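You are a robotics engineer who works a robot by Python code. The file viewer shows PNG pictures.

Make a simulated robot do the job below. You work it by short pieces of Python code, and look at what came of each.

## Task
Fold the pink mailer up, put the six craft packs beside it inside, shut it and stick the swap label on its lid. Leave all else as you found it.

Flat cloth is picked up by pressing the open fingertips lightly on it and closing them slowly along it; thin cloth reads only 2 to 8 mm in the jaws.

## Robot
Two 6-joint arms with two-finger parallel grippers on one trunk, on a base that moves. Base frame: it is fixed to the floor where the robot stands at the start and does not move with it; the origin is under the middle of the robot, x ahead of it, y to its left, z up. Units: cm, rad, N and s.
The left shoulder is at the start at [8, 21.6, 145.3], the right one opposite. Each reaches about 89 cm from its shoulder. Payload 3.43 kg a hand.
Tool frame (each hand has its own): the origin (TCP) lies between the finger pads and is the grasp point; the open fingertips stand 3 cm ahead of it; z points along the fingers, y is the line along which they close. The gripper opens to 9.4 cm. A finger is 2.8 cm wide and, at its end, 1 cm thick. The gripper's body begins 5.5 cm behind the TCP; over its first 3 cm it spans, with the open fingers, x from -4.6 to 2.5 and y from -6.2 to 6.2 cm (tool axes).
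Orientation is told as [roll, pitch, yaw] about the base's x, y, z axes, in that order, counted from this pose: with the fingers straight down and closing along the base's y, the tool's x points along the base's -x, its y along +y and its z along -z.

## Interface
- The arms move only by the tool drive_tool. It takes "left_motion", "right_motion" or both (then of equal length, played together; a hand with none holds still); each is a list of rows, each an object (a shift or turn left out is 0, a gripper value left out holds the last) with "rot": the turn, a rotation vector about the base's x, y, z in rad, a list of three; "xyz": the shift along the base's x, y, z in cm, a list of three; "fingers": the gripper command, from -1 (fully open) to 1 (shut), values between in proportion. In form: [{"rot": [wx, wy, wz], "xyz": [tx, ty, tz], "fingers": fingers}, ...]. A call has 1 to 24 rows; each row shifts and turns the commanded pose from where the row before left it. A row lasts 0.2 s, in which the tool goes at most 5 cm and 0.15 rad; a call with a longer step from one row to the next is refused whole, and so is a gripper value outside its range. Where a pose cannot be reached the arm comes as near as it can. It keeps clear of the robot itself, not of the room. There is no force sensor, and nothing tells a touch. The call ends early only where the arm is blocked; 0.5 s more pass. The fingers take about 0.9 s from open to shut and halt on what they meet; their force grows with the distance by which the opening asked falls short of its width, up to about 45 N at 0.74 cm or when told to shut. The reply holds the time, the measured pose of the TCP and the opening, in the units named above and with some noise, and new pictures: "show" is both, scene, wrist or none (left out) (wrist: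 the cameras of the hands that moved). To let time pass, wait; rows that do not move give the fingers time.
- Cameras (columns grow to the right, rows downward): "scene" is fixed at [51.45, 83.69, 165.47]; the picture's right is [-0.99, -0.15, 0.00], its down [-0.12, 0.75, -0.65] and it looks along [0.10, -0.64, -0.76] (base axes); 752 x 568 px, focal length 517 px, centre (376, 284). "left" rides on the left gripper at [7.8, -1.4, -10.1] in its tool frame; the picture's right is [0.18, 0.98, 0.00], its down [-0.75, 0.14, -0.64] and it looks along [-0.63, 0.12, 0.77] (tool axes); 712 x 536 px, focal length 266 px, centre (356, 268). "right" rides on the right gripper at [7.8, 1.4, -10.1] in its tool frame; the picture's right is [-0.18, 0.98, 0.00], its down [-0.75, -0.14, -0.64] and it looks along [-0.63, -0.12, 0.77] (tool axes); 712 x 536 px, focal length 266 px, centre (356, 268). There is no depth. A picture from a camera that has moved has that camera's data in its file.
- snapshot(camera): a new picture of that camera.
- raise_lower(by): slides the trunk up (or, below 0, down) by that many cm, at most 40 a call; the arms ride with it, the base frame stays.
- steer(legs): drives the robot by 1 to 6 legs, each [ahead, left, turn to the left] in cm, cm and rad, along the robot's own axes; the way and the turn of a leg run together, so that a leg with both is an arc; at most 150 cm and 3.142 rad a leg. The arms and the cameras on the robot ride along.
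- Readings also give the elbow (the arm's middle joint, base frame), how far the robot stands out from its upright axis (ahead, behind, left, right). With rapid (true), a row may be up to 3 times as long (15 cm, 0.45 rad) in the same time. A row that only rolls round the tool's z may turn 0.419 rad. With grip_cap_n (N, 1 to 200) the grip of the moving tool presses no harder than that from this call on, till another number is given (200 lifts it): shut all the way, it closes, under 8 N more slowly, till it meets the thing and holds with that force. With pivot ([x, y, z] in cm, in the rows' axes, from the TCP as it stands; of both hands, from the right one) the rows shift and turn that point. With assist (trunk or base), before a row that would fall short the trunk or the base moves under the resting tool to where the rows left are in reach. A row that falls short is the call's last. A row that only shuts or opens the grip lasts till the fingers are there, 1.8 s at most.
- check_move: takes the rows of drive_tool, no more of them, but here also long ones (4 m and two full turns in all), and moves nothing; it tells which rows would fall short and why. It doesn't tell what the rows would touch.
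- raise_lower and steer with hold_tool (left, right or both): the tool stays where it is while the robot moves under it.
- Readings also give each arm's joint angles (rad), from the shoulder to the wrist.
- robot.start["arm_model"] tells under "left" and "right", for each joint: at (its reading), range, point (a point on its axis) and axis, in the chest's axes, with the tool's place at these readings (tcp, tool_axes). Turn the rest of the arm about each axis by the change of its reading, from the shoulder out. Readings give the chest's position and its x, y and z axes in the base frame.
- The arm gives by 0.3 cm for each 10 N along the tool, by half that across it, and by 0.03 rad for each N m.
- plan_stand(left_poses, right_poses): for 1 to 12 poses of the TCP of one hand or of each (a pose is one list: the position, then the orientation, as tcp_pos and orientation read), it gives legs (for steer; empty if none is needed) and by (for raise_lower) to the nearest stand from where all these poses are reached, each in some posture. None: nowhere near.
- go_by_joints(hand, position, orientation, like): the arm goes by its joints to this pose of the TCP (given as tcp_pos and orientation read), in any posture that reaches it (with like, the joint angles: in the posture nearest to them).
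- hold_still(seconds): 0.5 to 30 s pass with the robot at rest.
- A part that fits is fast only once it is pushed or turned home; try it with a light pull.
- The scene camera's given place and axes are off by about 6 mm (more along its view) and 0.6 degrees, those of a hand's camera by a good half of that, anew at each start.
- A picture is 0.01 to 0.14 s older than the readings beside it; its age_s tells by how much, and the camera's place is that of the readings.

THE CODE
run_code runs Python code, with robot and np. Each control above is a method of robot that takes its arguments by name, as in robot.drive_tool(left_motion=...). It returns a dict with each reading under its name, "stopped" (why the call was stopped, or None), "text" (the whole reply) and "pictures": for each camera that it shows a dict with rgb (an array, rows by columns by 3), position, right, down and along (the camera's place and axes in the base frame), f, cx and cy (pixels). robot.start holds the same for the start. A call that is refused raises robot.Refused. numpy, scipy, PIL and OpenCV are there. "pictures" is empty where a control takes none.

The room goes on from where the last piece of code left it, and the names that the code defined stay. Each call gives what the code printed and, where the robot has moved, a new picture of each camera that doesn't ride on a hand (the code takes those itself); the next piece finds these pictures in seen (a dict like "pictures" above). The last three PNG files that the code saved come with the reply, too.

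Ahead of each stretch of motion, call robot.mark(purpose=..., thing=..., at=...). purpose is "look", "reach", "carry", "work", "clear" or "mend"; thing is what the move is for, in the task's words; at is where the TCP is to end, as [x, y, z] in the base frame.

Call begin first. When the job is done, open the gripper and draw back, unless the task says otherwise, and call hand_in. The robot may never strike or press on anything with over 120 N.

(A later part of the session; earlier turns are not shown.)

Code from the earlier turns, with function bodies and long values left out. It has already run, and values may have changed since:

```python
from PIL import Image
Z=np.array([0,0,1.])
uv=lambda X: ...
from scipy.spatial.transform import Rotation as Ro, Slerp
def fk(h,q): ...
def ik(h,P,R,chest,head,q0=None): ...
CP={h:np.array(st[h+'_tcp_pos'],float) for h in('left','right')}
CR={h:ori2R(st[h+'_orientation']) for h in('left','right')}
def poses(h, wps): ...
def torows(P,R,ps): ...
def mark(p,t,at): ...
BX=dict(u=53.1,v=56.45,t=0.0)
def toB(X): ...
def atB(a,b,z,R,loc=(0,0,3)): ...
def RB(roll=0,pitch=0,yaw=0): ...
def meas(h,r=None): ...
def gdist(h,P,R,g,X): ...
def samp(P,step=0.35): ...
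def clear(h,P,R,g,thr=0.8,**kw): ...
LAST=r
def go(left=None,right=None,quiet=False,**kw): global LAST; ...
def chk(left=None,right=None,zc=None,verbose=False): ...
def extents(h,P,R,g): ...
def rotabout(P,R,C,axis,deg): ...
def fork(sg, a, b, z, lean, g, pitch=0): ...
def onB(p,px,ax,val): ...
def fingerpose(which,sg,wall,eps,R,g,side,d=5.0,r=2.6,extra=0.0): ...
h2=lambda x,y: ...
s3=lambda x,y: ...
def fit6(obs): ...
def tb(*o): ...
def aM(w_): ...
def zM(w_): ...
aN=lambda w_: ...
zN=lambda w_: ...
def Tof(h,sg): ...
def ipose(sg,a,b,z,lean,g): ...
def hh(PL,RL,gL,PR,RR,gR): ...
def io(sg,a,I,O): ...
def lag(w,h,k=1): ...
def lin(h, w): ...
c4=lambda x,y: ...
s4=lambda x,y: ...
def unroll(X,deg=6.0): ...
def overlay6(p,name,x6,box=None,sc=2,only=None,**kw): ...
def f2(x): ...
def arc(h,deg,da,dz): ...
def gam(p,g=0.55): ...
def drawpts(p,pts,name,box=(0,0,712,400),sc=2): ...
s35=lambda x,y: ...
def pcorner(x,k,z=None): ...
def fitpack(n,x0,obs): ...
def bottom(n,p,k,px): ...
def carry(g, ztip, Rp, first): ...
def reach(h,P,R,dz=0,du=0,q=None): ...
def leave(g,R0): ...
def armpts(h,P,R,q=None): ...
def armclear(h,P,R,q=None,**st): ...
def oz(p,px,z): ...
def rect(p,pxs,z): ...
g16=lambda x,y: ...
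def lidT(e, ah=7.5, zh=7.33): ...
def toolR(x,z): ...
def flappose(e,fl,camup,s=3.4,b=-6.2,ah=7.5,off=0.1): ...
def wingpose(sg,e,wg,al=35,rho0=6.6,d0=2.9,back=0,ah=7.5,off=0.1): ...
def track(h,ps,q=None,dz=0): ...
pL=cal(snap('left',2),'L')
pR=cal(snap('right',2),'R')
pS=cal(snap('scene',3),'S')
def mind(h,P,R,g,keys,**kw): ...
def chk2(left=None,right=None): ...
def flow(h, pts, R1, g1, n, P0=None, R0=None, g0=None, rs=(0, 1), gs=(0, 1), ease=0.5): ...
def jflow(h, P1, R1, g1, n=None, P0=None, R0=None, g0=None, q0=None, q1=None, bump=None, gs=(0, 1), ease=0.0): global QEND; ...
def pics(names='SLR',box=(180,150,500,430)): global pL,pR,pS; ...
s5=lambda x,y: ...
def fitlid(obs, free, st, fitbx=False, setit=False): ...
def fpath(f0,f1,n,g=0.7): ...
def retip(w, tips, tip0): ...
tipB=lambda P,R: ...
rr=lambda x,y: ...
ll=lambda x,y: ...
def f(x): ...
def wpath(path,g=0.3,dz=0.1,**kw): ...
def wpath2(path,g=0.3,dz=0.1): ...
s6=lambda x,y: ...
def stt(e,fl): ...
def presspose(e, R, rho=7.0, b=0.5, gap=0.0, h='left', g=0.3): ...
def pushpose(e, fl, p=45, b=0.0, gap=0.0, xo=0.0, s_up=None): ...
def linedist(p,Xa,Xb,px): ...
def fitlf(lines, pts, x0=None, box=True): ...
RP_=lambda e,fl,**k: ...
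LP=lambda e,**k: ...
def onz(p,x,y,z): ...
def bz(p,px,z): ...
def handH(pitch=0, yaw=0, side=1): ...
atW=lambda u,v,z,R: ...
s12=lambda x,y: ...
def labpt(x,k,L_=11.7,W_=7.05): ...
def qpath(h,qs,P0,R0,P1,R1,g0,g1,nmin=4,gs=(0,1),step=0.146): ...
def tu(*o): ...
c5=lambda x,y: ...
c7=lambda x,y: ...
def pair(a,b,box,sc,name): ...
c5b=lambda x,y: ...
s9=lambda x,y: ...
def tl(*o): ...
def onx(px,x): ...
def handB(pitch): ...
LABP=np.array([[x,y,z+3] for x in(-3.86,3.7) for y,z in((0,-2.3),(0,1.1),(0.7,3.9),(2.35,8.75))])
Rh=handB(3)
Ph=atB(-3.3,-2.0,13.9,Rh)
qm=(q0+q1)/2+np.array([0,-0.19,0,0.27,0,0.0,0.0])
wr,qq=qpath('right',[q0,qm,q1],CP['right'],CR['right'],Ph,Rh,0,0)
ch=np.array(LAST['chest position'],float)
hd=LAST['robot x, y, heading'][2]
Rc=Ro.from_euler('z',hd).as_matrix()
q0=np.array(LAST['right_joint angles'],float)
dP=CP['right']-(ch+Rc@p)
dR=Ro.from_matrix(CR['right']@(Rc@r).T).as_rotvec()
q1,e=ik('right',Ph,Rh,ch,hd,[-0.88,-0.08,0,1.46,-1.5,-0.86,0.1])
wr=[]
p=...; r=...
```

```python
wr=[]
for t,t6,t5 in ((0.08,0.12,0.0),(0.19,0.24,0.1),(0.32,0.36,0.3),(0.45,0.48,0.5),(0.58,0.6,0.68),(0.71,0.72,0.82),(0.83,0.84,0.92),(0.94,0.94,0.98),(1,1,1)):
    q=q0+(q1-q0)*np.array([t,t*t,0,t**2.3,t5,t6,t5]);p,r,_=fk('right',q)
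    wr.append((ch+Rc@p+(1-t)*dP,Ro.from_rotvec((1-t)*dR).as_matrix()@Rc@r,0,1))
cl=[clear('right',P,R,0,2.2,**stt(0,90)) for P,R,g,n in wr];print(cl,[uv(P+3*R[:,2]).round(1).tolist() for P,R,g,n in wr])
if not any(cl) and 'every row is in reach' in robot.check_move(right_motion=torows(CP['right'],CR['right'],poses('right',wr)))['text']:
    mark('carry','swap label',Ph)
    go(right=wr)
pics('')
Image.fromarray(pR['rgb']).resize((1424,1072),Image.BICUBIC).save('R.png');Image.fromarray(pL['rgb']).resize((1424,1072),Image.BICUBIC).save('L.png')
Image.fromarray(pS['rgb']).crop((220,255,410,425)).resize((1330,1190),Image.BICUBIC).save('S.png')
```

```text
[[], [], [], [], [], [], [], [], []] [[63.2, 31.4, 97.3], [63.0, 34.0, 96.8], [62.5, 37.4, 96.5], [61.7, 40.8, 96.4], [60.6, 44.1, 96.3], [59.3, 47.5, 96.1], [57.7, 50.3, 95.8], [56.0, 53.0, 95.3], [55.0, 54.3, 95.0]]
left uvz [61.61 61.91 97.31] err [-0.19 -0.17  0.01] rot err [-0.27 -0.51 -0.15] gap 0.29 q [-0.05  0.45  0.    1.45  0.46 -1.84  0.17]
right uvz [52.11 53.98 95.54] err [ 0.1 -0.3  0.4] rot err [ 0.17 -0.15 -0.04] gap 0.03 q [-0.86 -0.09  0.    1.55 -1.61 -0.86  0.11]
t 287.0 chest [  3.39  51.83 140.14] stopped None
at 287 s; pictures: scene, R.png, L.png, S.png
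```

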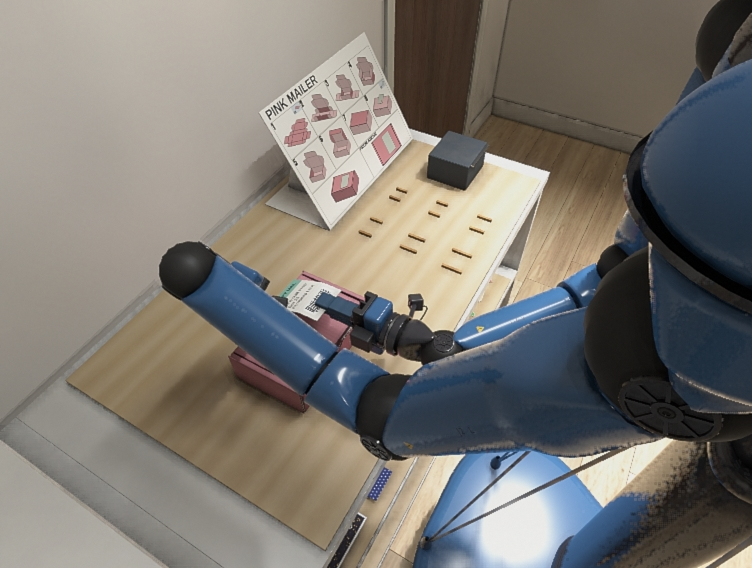

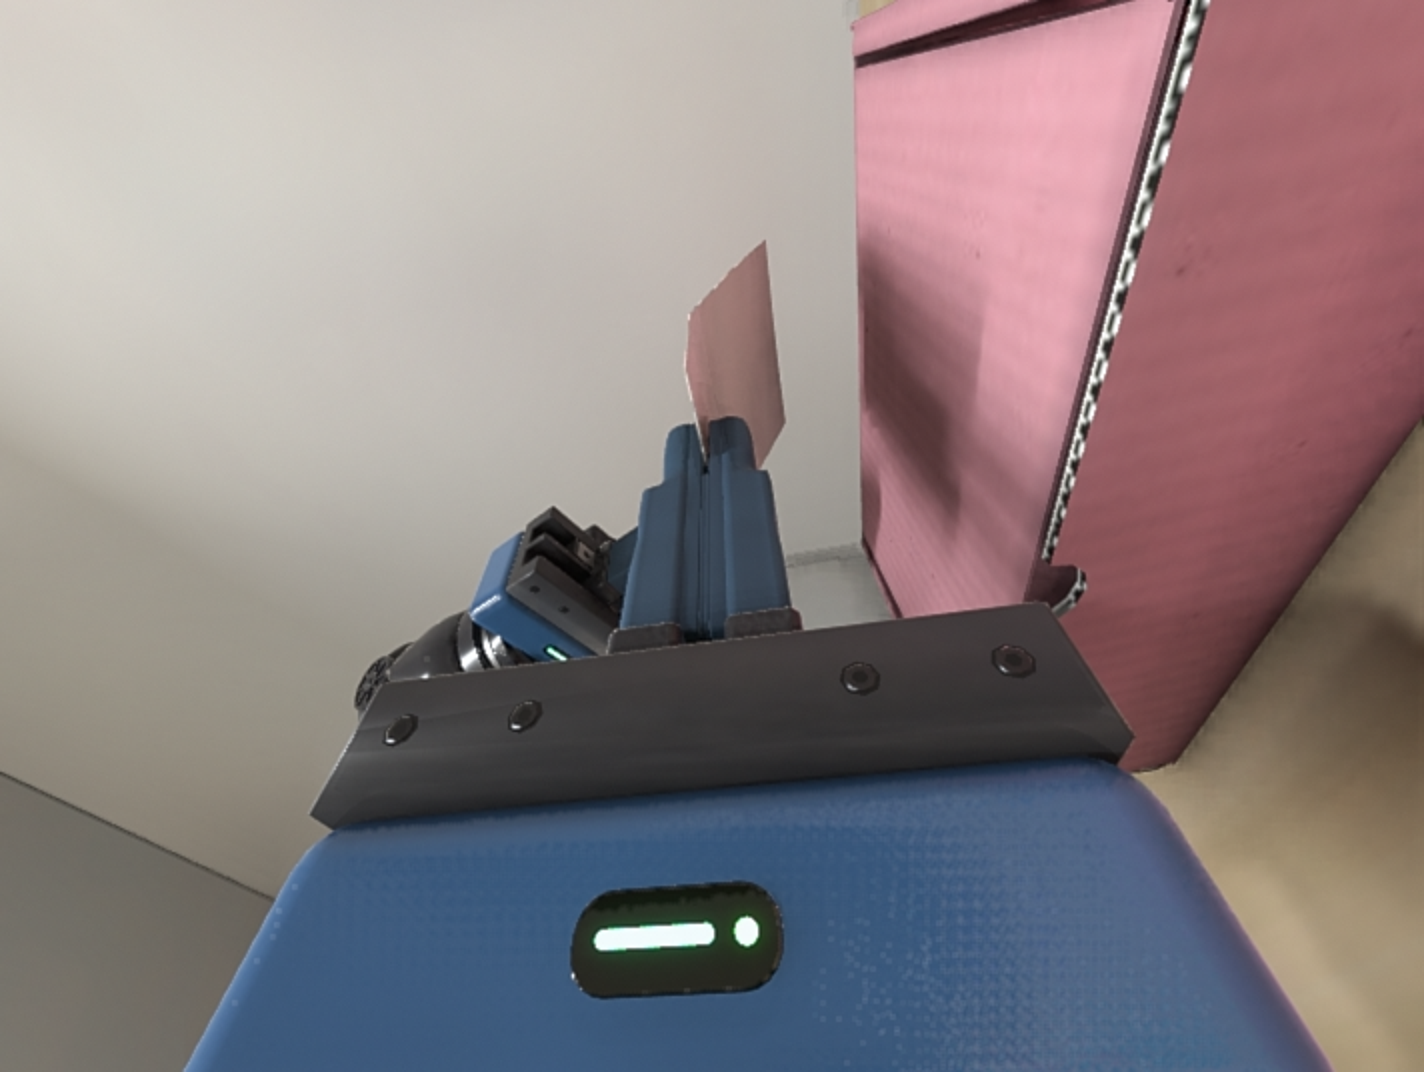

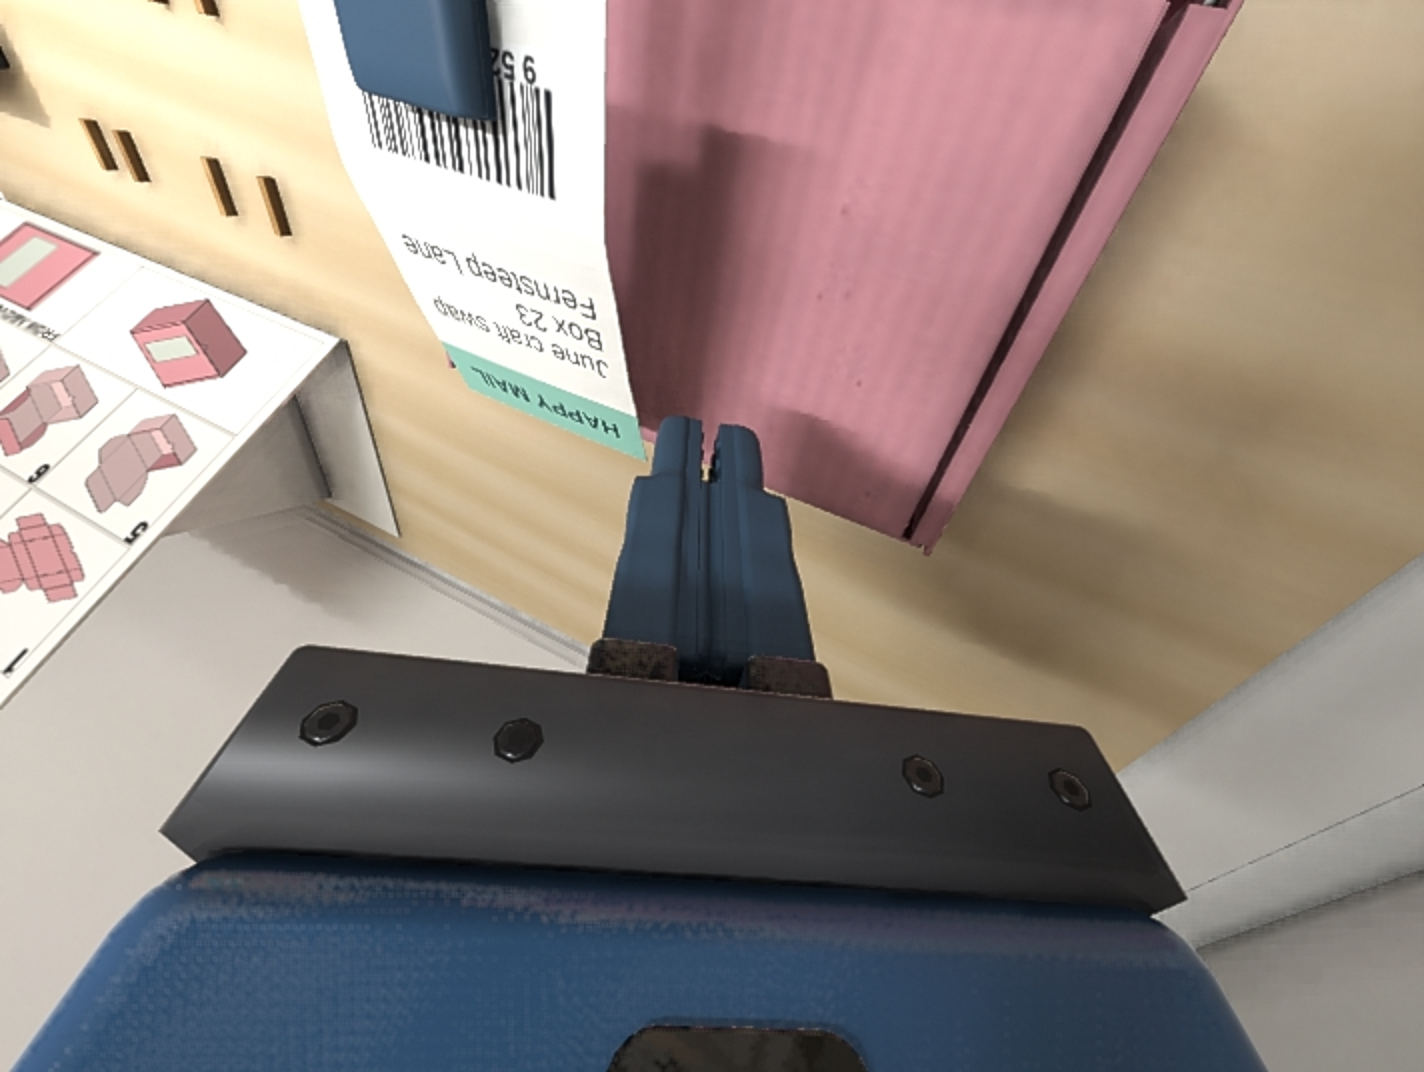

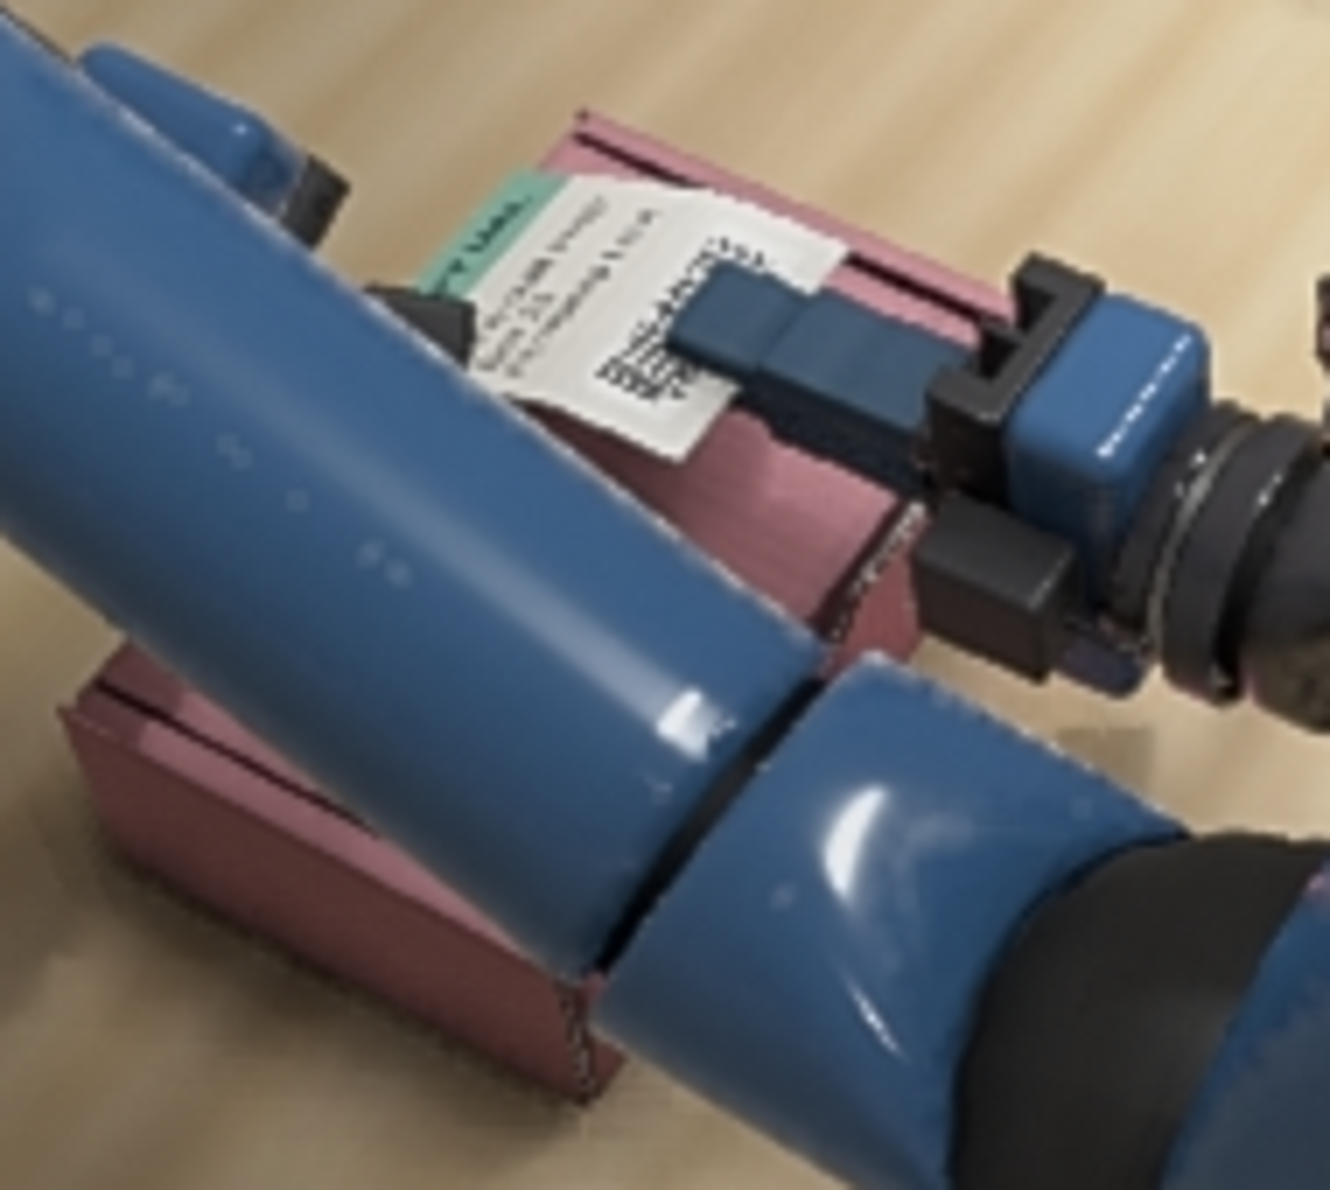

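```python
s7=lambda x,y:(220+x/7,255+y/7)
print('label fr',tb((pR,h2(765,241)),(pL,h2(468,389))),tb((pR,h2(765,241)),(pL,h2(468,389)),(pS,s7(520,172)))[0])
print('label fl',tb((pR,h2(786,421)),(pL,h2(647,462))))
print('lid br',tb((pR,h2(857,68)),(pL,h2(468,366))),tb((pR,h2(857,68)),(pL,h2(468,366)),(pS,s7(574,142)))[0])
print('lid bl',tb((pR,h2(863,543)),(pL,h2(905,538))),tb((pS,s7(100,683)),(pL,h2(905,538))))
print('wall br',tb((pR,h2(853,28)),(pL,h2(452,366))),'wall bl',tb((pS,s7(60,708)),(pL,h2(927,553))))
print('notch',bz(pR,h2(1046,560),7.18),'front wall',[bz(pR,h2(*q),7.18) for q in ((1195,10),(1120,280))],'lid front',[bz(pR,h2(*q),6.9) for q in ((1170,10),(1100,270))])
print('near left',tb((pS,s7(683,462)),(pR,h2(716,520)))[0],'tips',tipB(*meas('right')).round(2),tipB(CP['right'],CR['right']).round(2))
P,R=meas('right');print('model far',[toB(P+R@LABP[i]).round(2) for i in (3,7)])
```

```text
label fr (array([ 5.24, -5.91, 11.19]), [array([-0.8, -0.5]), array([ 1. , -0.2])]) [ 5.23 -5.89 11.18]
label fl (array([ 5.36,  1.56, 11.07]), [array([0.1, 0.1]), array([-0.2,  0.1])])
lid br (array([  6.92, -10.03,   7.28]), [array([-0., -0.]), array([ 0., -0.])]) [  6.94 -10.03   7.27]
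lid bl (array([ 6.56, 10.63,  7.44]), [array([-0.9, -1.3]), array([ 2.3, -1.1])]) (array([ 6.94, 10.56,  7.14]), [array([0.1, 0.1]), array([-0.1,  0.2])])
wall br (array([  7.25, -11.04,   7.29]), [array([0.2, 0.1]), array([-0.2,  0. ])]) wall bl (array([ 7.42, 11.54,  6.88]), [array([0.3, 0.3]), array([-0.4,  0.8])])
notch [-7.99 -1.03  7.18] front wall [array([-7.86, -9.92,  7.18]), array([-7.87, -6.88,  7.18])] lid front [array([-7.03, -9.96,  6.9 ]), array([-6.95, -6.76,  6.9 ])]
near left [-4.31  0.19 13.78] tips [-3.21 -2.3  14.31] [-3.3 -2.  13.9]
model far [array([ 5.42,  1.56, 11.54]), array([ 5.41, -6.  , 11.52])]
at 287 s; pictures: none, as the robot has not moved
```

```python
LB=-1.58
RPs=RB(0,2.3,0)
wr=[(atB(a,b,z,handB(p)),handB(p),0,1) for a,b,z,p in ((-3.2,-1.6,12.7,3),(-3.1,-1.42,11.3,3),(-3.1,-1.4,10.4,3),(-3.15,-1.4,9.8,4),(-3.42,-1.4,9.0,8),(-3.55,-1.4,8.4,11.5),(-3.57,-1.4,8.0,14))]
PLh=atB(3.7,LB,10.3,RPs)
wl=flow('left',[atB(3.6,1.6,13.6,RB(-12,1,0)),PLh],RPs,3.6,7,gs=(0.2,0.8),rs=(0,0.85),ease=0.5)
for l,r in zip(wl,wr):
    X=np.array([r[0]+r[1]@q for q in LABP]);Xs=np.concatenate([samp(X[[i,i+1,i+5,i+4]]) for i in range(3)])
    print(tipB(*l[:2]).round(1),hh(*l[:3],*r[:3]),round(min(gdist('left',*l[:3],Xs).values()),1),clear('right',r[0]+0.4*Z,r[1],0,0.9,**stt(-2.5,90)))
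chk(left=wl,right=wr)
```

```text
[ 3.5  3.8 13.6] 6.1 2.6 []
[ 3.5  2.8 13.7] 5.8 3.6 []
[ 3.6  1.6 13.6] 5.9 4.1 []
[ 3.6  0.5 13. ] 5.9 4.2 []
[ 3.6 -0.3 12. ] 6.0 4.5 []
[ 3.7 -1.  11. ] 5.9 4.7 []
[ 3.7 -1.6 10.3] 5.8 4.6 ['front-f+1 0.8', 'lid-f+1 0.7']
left 7 rows; max err 0.0 at 6 qmin [-0.34  0.47  0.    1.2   0.01 -1.89  0.21] qmax [-0.09  0.58  0.    1.44  0.38 -1.82  0.35] maxstep 0.08
right 7 rows; max err 0.0 at 6 qmin [-0.88 -0.07  0.    1.37 -1.7  -0.88  0.01] qmax [-0.88 -0.05  0.    1.48 -1.39 -0.85  0.26] maxstep 0.11
every row is in reach
at 287 s; pictures: scene
```

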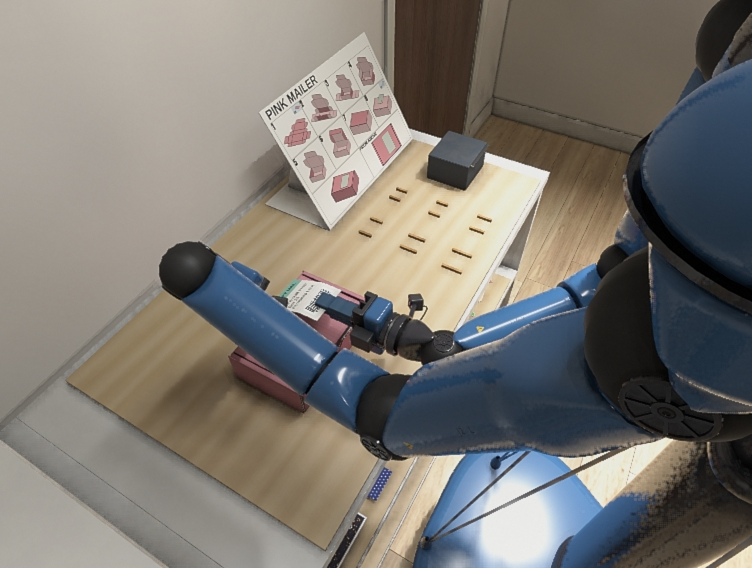

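```python
w=[(atB(a,b,z,handB(3)),handB(3),0,1) for a,b,z in ((-3.2,-1.65,12.8),(-3.1,-1.42,11.6),(-3.1,-1.4,10.9))]
mark('carry','swap label',wr[-1][0])
go(right=w)
pics('')
Image.fromarray(pR['rgb']).crop((300,0,600,300)).resize((1200,1200),Image.BICUBIC).save('R.png');Image.fromarray(pL['rgb']).crop((180,0,520,300)).resize((1360,1200),Image.BICUBIC).save('L.png')
print(tipB(*meas('right')).round(2))
```

```text
left uvz [61.61 61.91 97.31] err [-0.19 -0.17  0.01] rot err [-0.27 -0.51 -0.15] gap 0.29 q [-0.05  0.45  0.    1.45  0.46 -1.84  0.17]
right uvz [52.27 54.73 92.49] err [ 0.06 -0.15  0.35] rot err [ 0.12 -0.26 -0.04] gap 0.03 q [-0.87 -0.05  0.    1.41 -1.69 -0.87  0.25]
t 288.0 chest [  3.4   51.82 140.14] stopped None
[-3.04 -1.55 11.27]
at 288 s; pictures: scene, R.png, L.png
```

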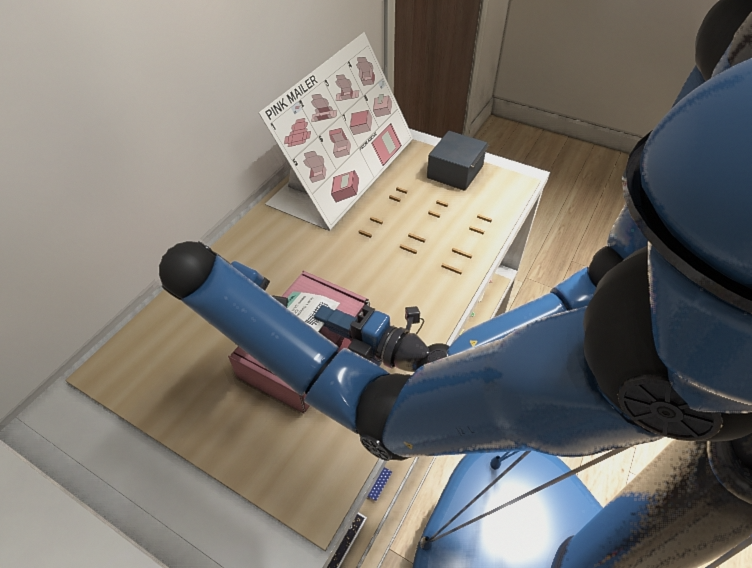

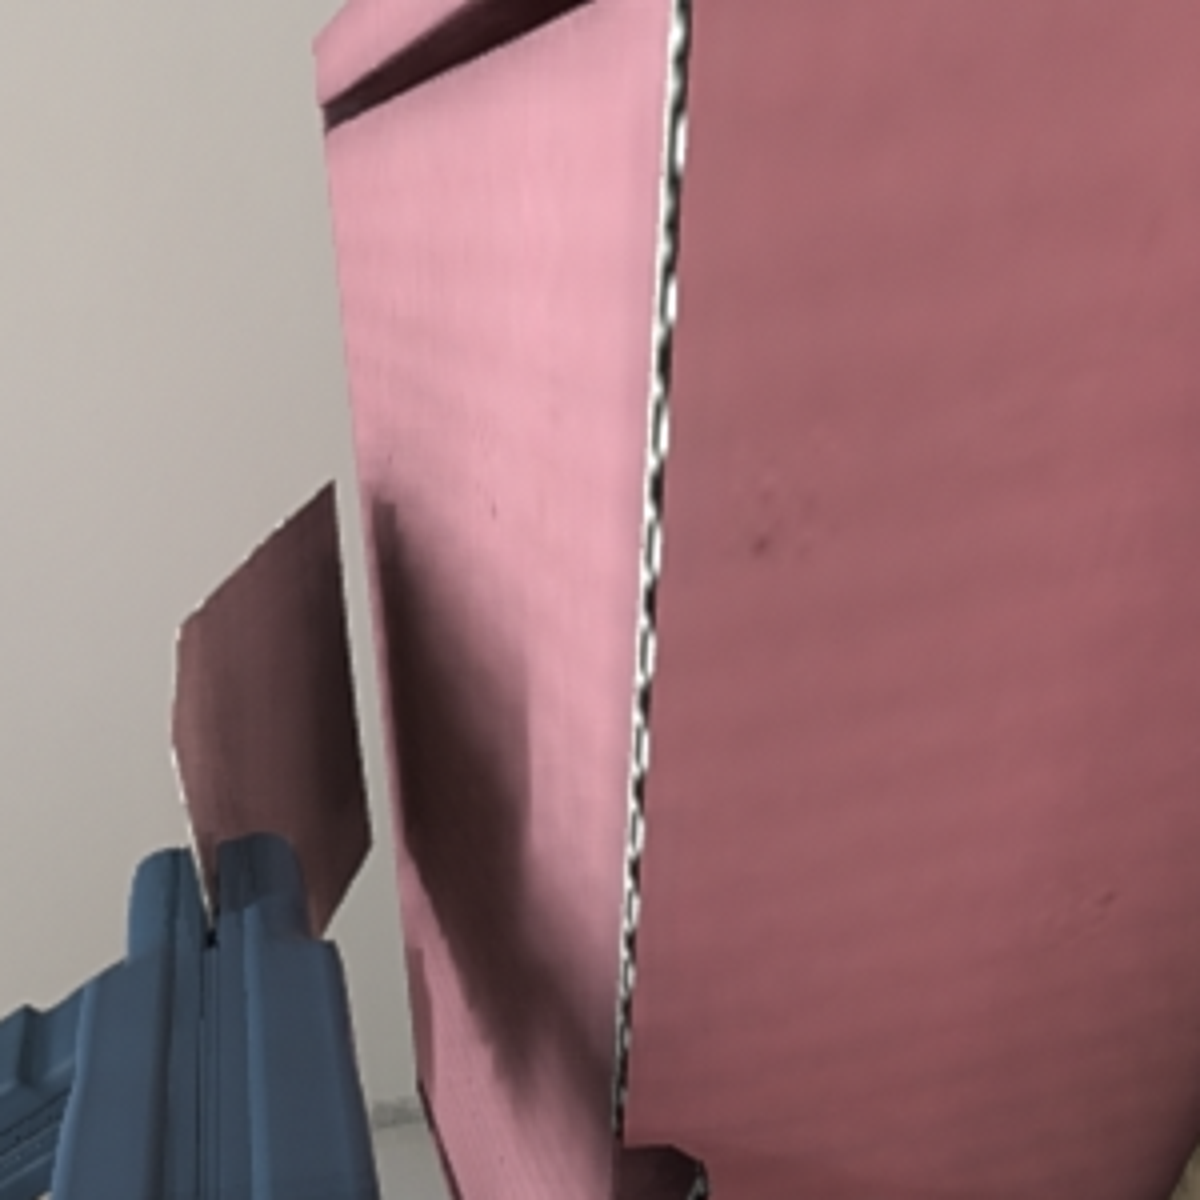

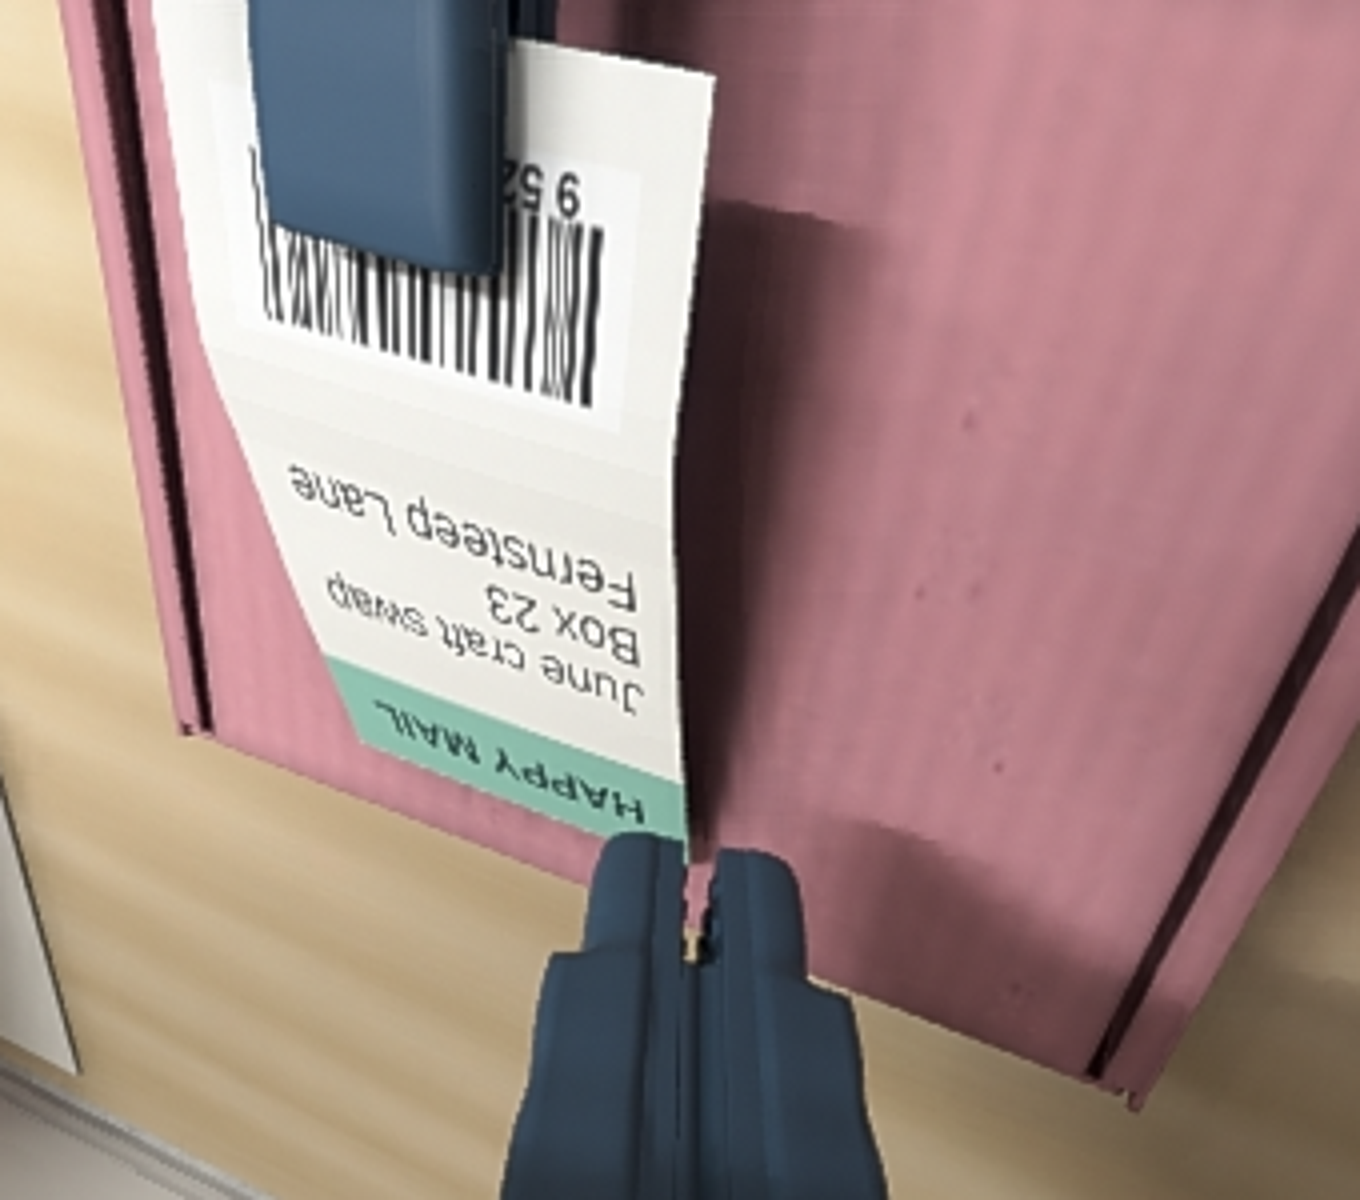

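```python
r4=lambda x,y:(300+x/4,y/4);l4=lambda x,y:(180+x/4,y/4)
print('fr',tb((pR,r4(334,482)),(pL,l4(362,742))),'fl',tb((pR,r4(372,842)),(pL,l4(689,865))))
print('lid br',tb((pR,r4(327,132)),(pL,l4(214,735))),'lid bl',tb((pR,r4(418,1088)),(pL,l4(1087,1078))))
```

```text
fr (array([ 5.32, -5.22,  7.97]), [array([-0.6, -0.5]), array([ 0.7, -0.1])]) fl (array([5.35, 2.21, 7.93]), [array([0.3, 0.3]), array([-0.5,  0.2])])
lid br (array([  6.97, -10.02,   7.28]), [array([-0.7, -0.6]), array([ 0.7, -0.1])]) lid bl (array([ 6.65, 10.63,  7.36]), [array([-0.9, -1.5]), array([ 2.7, -1.1])])
at 288 s; pictures: none, as the robot has not moved
```

```python
LB=-1.52
wr=[(atB(a,-1.42,z,handB(p)),handB(p),0,1) for a,z,p in ((-2.95,10.55,3),(-2.92,10.15,3),(-3.05,9.7,5),(-3.25,9.1,8),(-3.36,8.5,11),(-3.4,8.1,13),(-3.4,8.0,14))]
PLh=atB(3.85,LB,10.0,RPs)
wl=flow('left',[atB(3.7,1.6,13.4,RB(-12,1,0)),PLh],RPs,3.6,7,gs=(0.2,0.8),rs=(0,0.85),ease=0.5)
if chk(left=wl,right=wr):
    mark('carry','swap label',wr[-1][0])
    go(left=wl,right=wr)
pics('')
Image.fromarray(pR['rgb']).crop((280,0,580,300)).resize((1200,1200),Image.BICUBIC).save('R.png');Image.fromarray(pL['rgb']).resize((1424,1072),Image.BICUBIC).save('L.png')
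print(tipB(*meas('right')).round(2),tipB(*meas('left')).round(2))
```

```text
left 7 rows; max err 0.0 at 6 qmin [-0.34  0.47  0.    1.19  0.01 -1.88  0.21] qmax [-0.09  0.58  0.    1.44  0.38 -1.81  0.35] maxstep 0.08
right 7 rows; max err 0.0 at 0 qmin [-0.88 -0.06  0.    1.37 -1.71 -0.88  0.01] qmax [-0.87 -0.04  0.    1.46 -1.39 -0.85  0.28] maxstep 0.09
every row is in reach
left uvz [62.2  54.66 93.92] err [-0.07 -0.13 -0.16] rot err [-0.11 -0.64 -0.05] gap 3.59 q [-0.35  0.58  0.    1.19  0.01 -1.79  0.35]
right uvz [52.18 54.69 90.05] err [ 0.18 -0.17  0.24] rot err [ 0.11 -0.15 -0.27] gap 0.03 q [-0.86 -0.06  0.    1.46 -1.4  -0.84  0.01]
t 289.8 chest [  3.39  51.83 140.14] stopped None
[-3.22 -1.6   8.25] [ 3.81 -1.66  9.84]
at 290 s; pictures: scene, R.png, L.png
```

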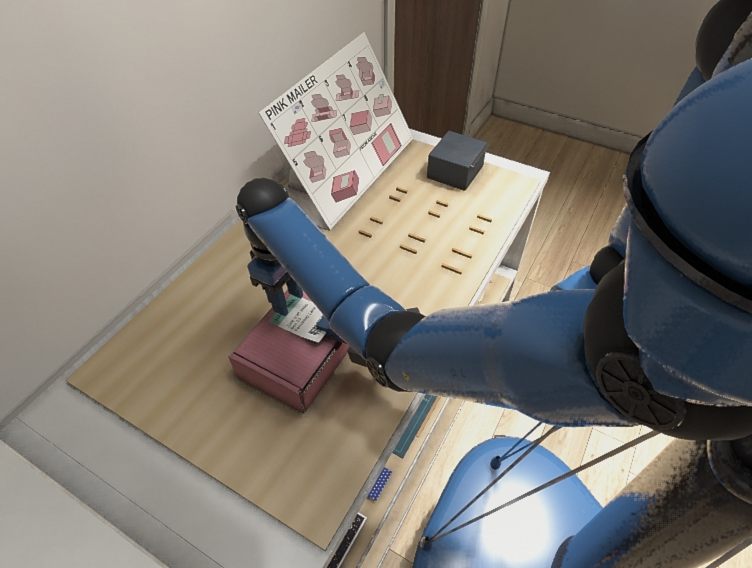

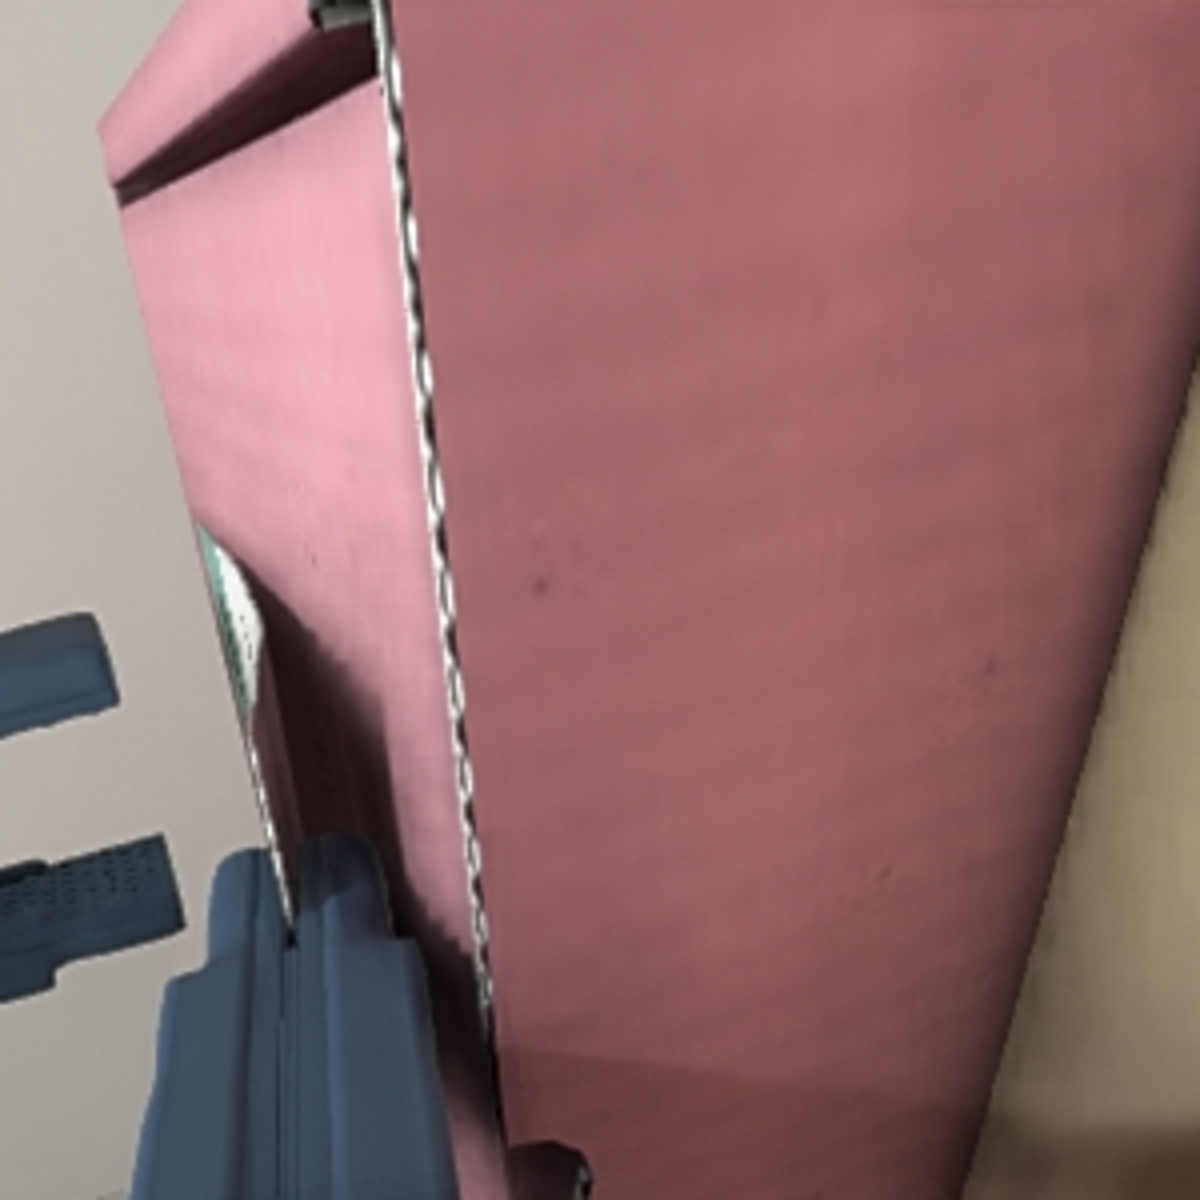

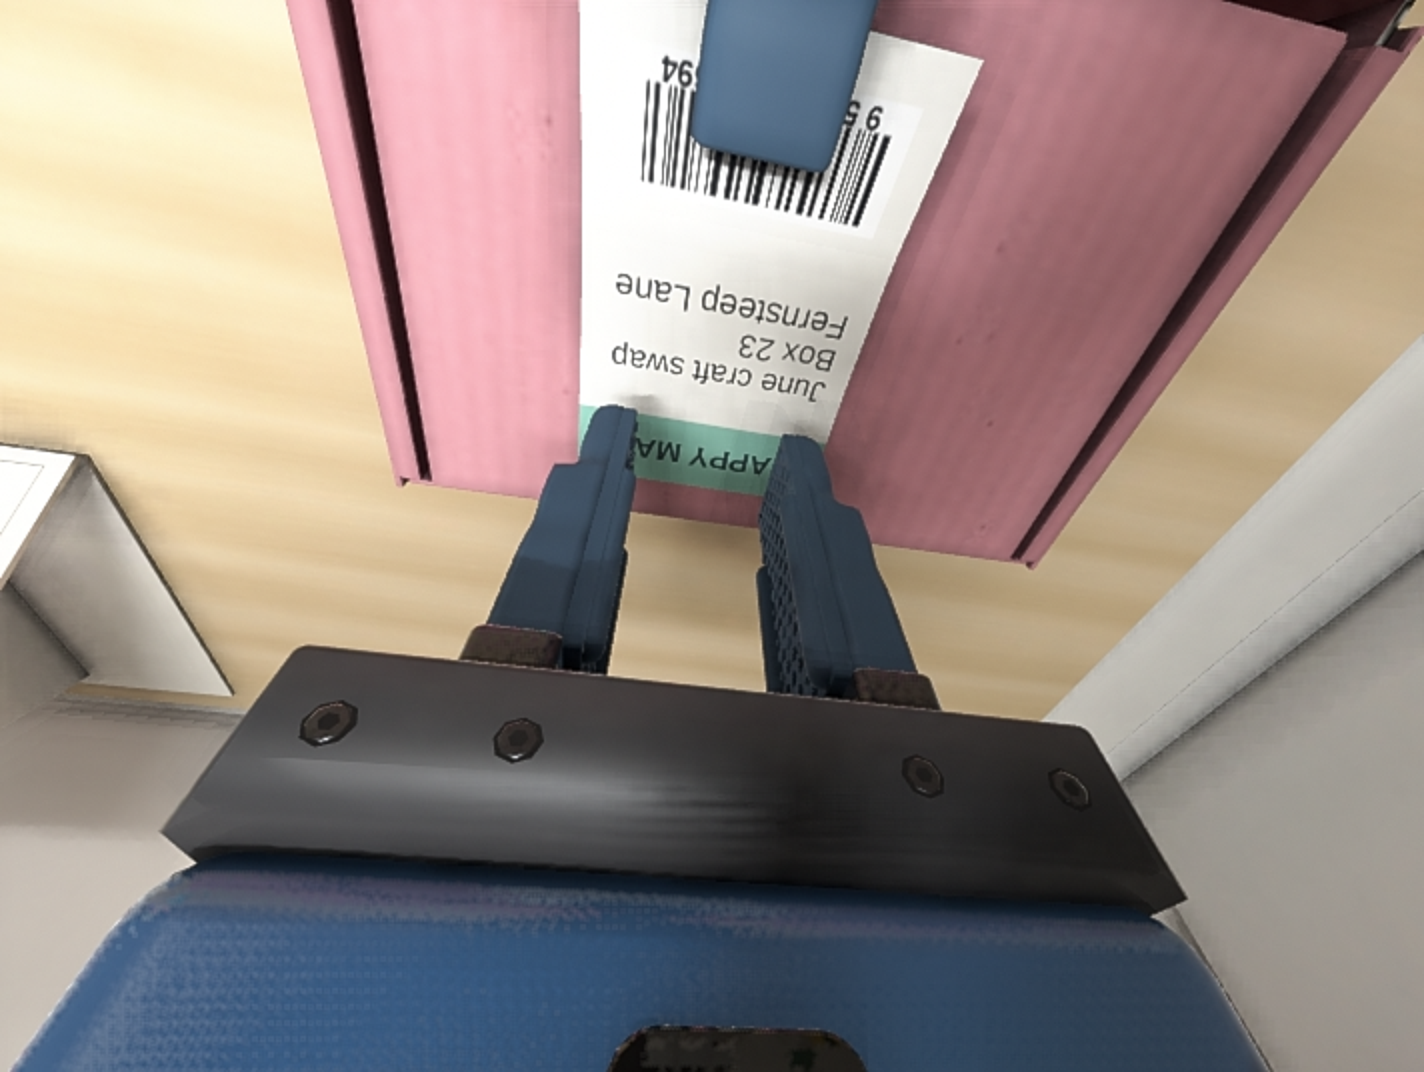

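```python
Pp=atB(3.85,LB+0.1,7.2,RPs)
mark('work','swap label',Pp)
go(left=[(atB(3.85,LB+0.1,8.6,RPs),RPs,3.6,1),(atB(3.85,LB+0.1,7.7,RPs),RPs,3.6,1),(Pp,RPs,3.6,2)])
pics('')
Image.fromarray(pR['rgb']).crop((280,0,580,300)).resize((1200,1200),Image.BICUBIC).save('R.png');Image.fromarray(pL['rgb']).resize((1424,1072),Image.BICUBIC).save('L.png')
print(tipB(*meas('right')).round(2),tipB(*meas('left')).round(2))
```

```text
left uvz [62.25 54.71 91.59] err [-0.03 -0.18  0.31] rot err [ 0.   -0.87 -0.11] gap 3.59 q [-0.34  0.57  0.    1.12  0.01 -1.72  0.35]
right uvz [52.19 54.69 90.05] err [ 0.19 -0.16  0.24] rot err [ 0.11 -0.15 -0.16] gap 0.03 q [-0.86 -0.06  0.    1.46 -1.4  -0.84  0.01]
t 290.8 chest [  3.01  51.73 140.25] stopped None
[-3.21 -1.59  8.25] [ 3.87 -1.6   7.51]
at 291 s; pictures: scene, R.png, L.png
```

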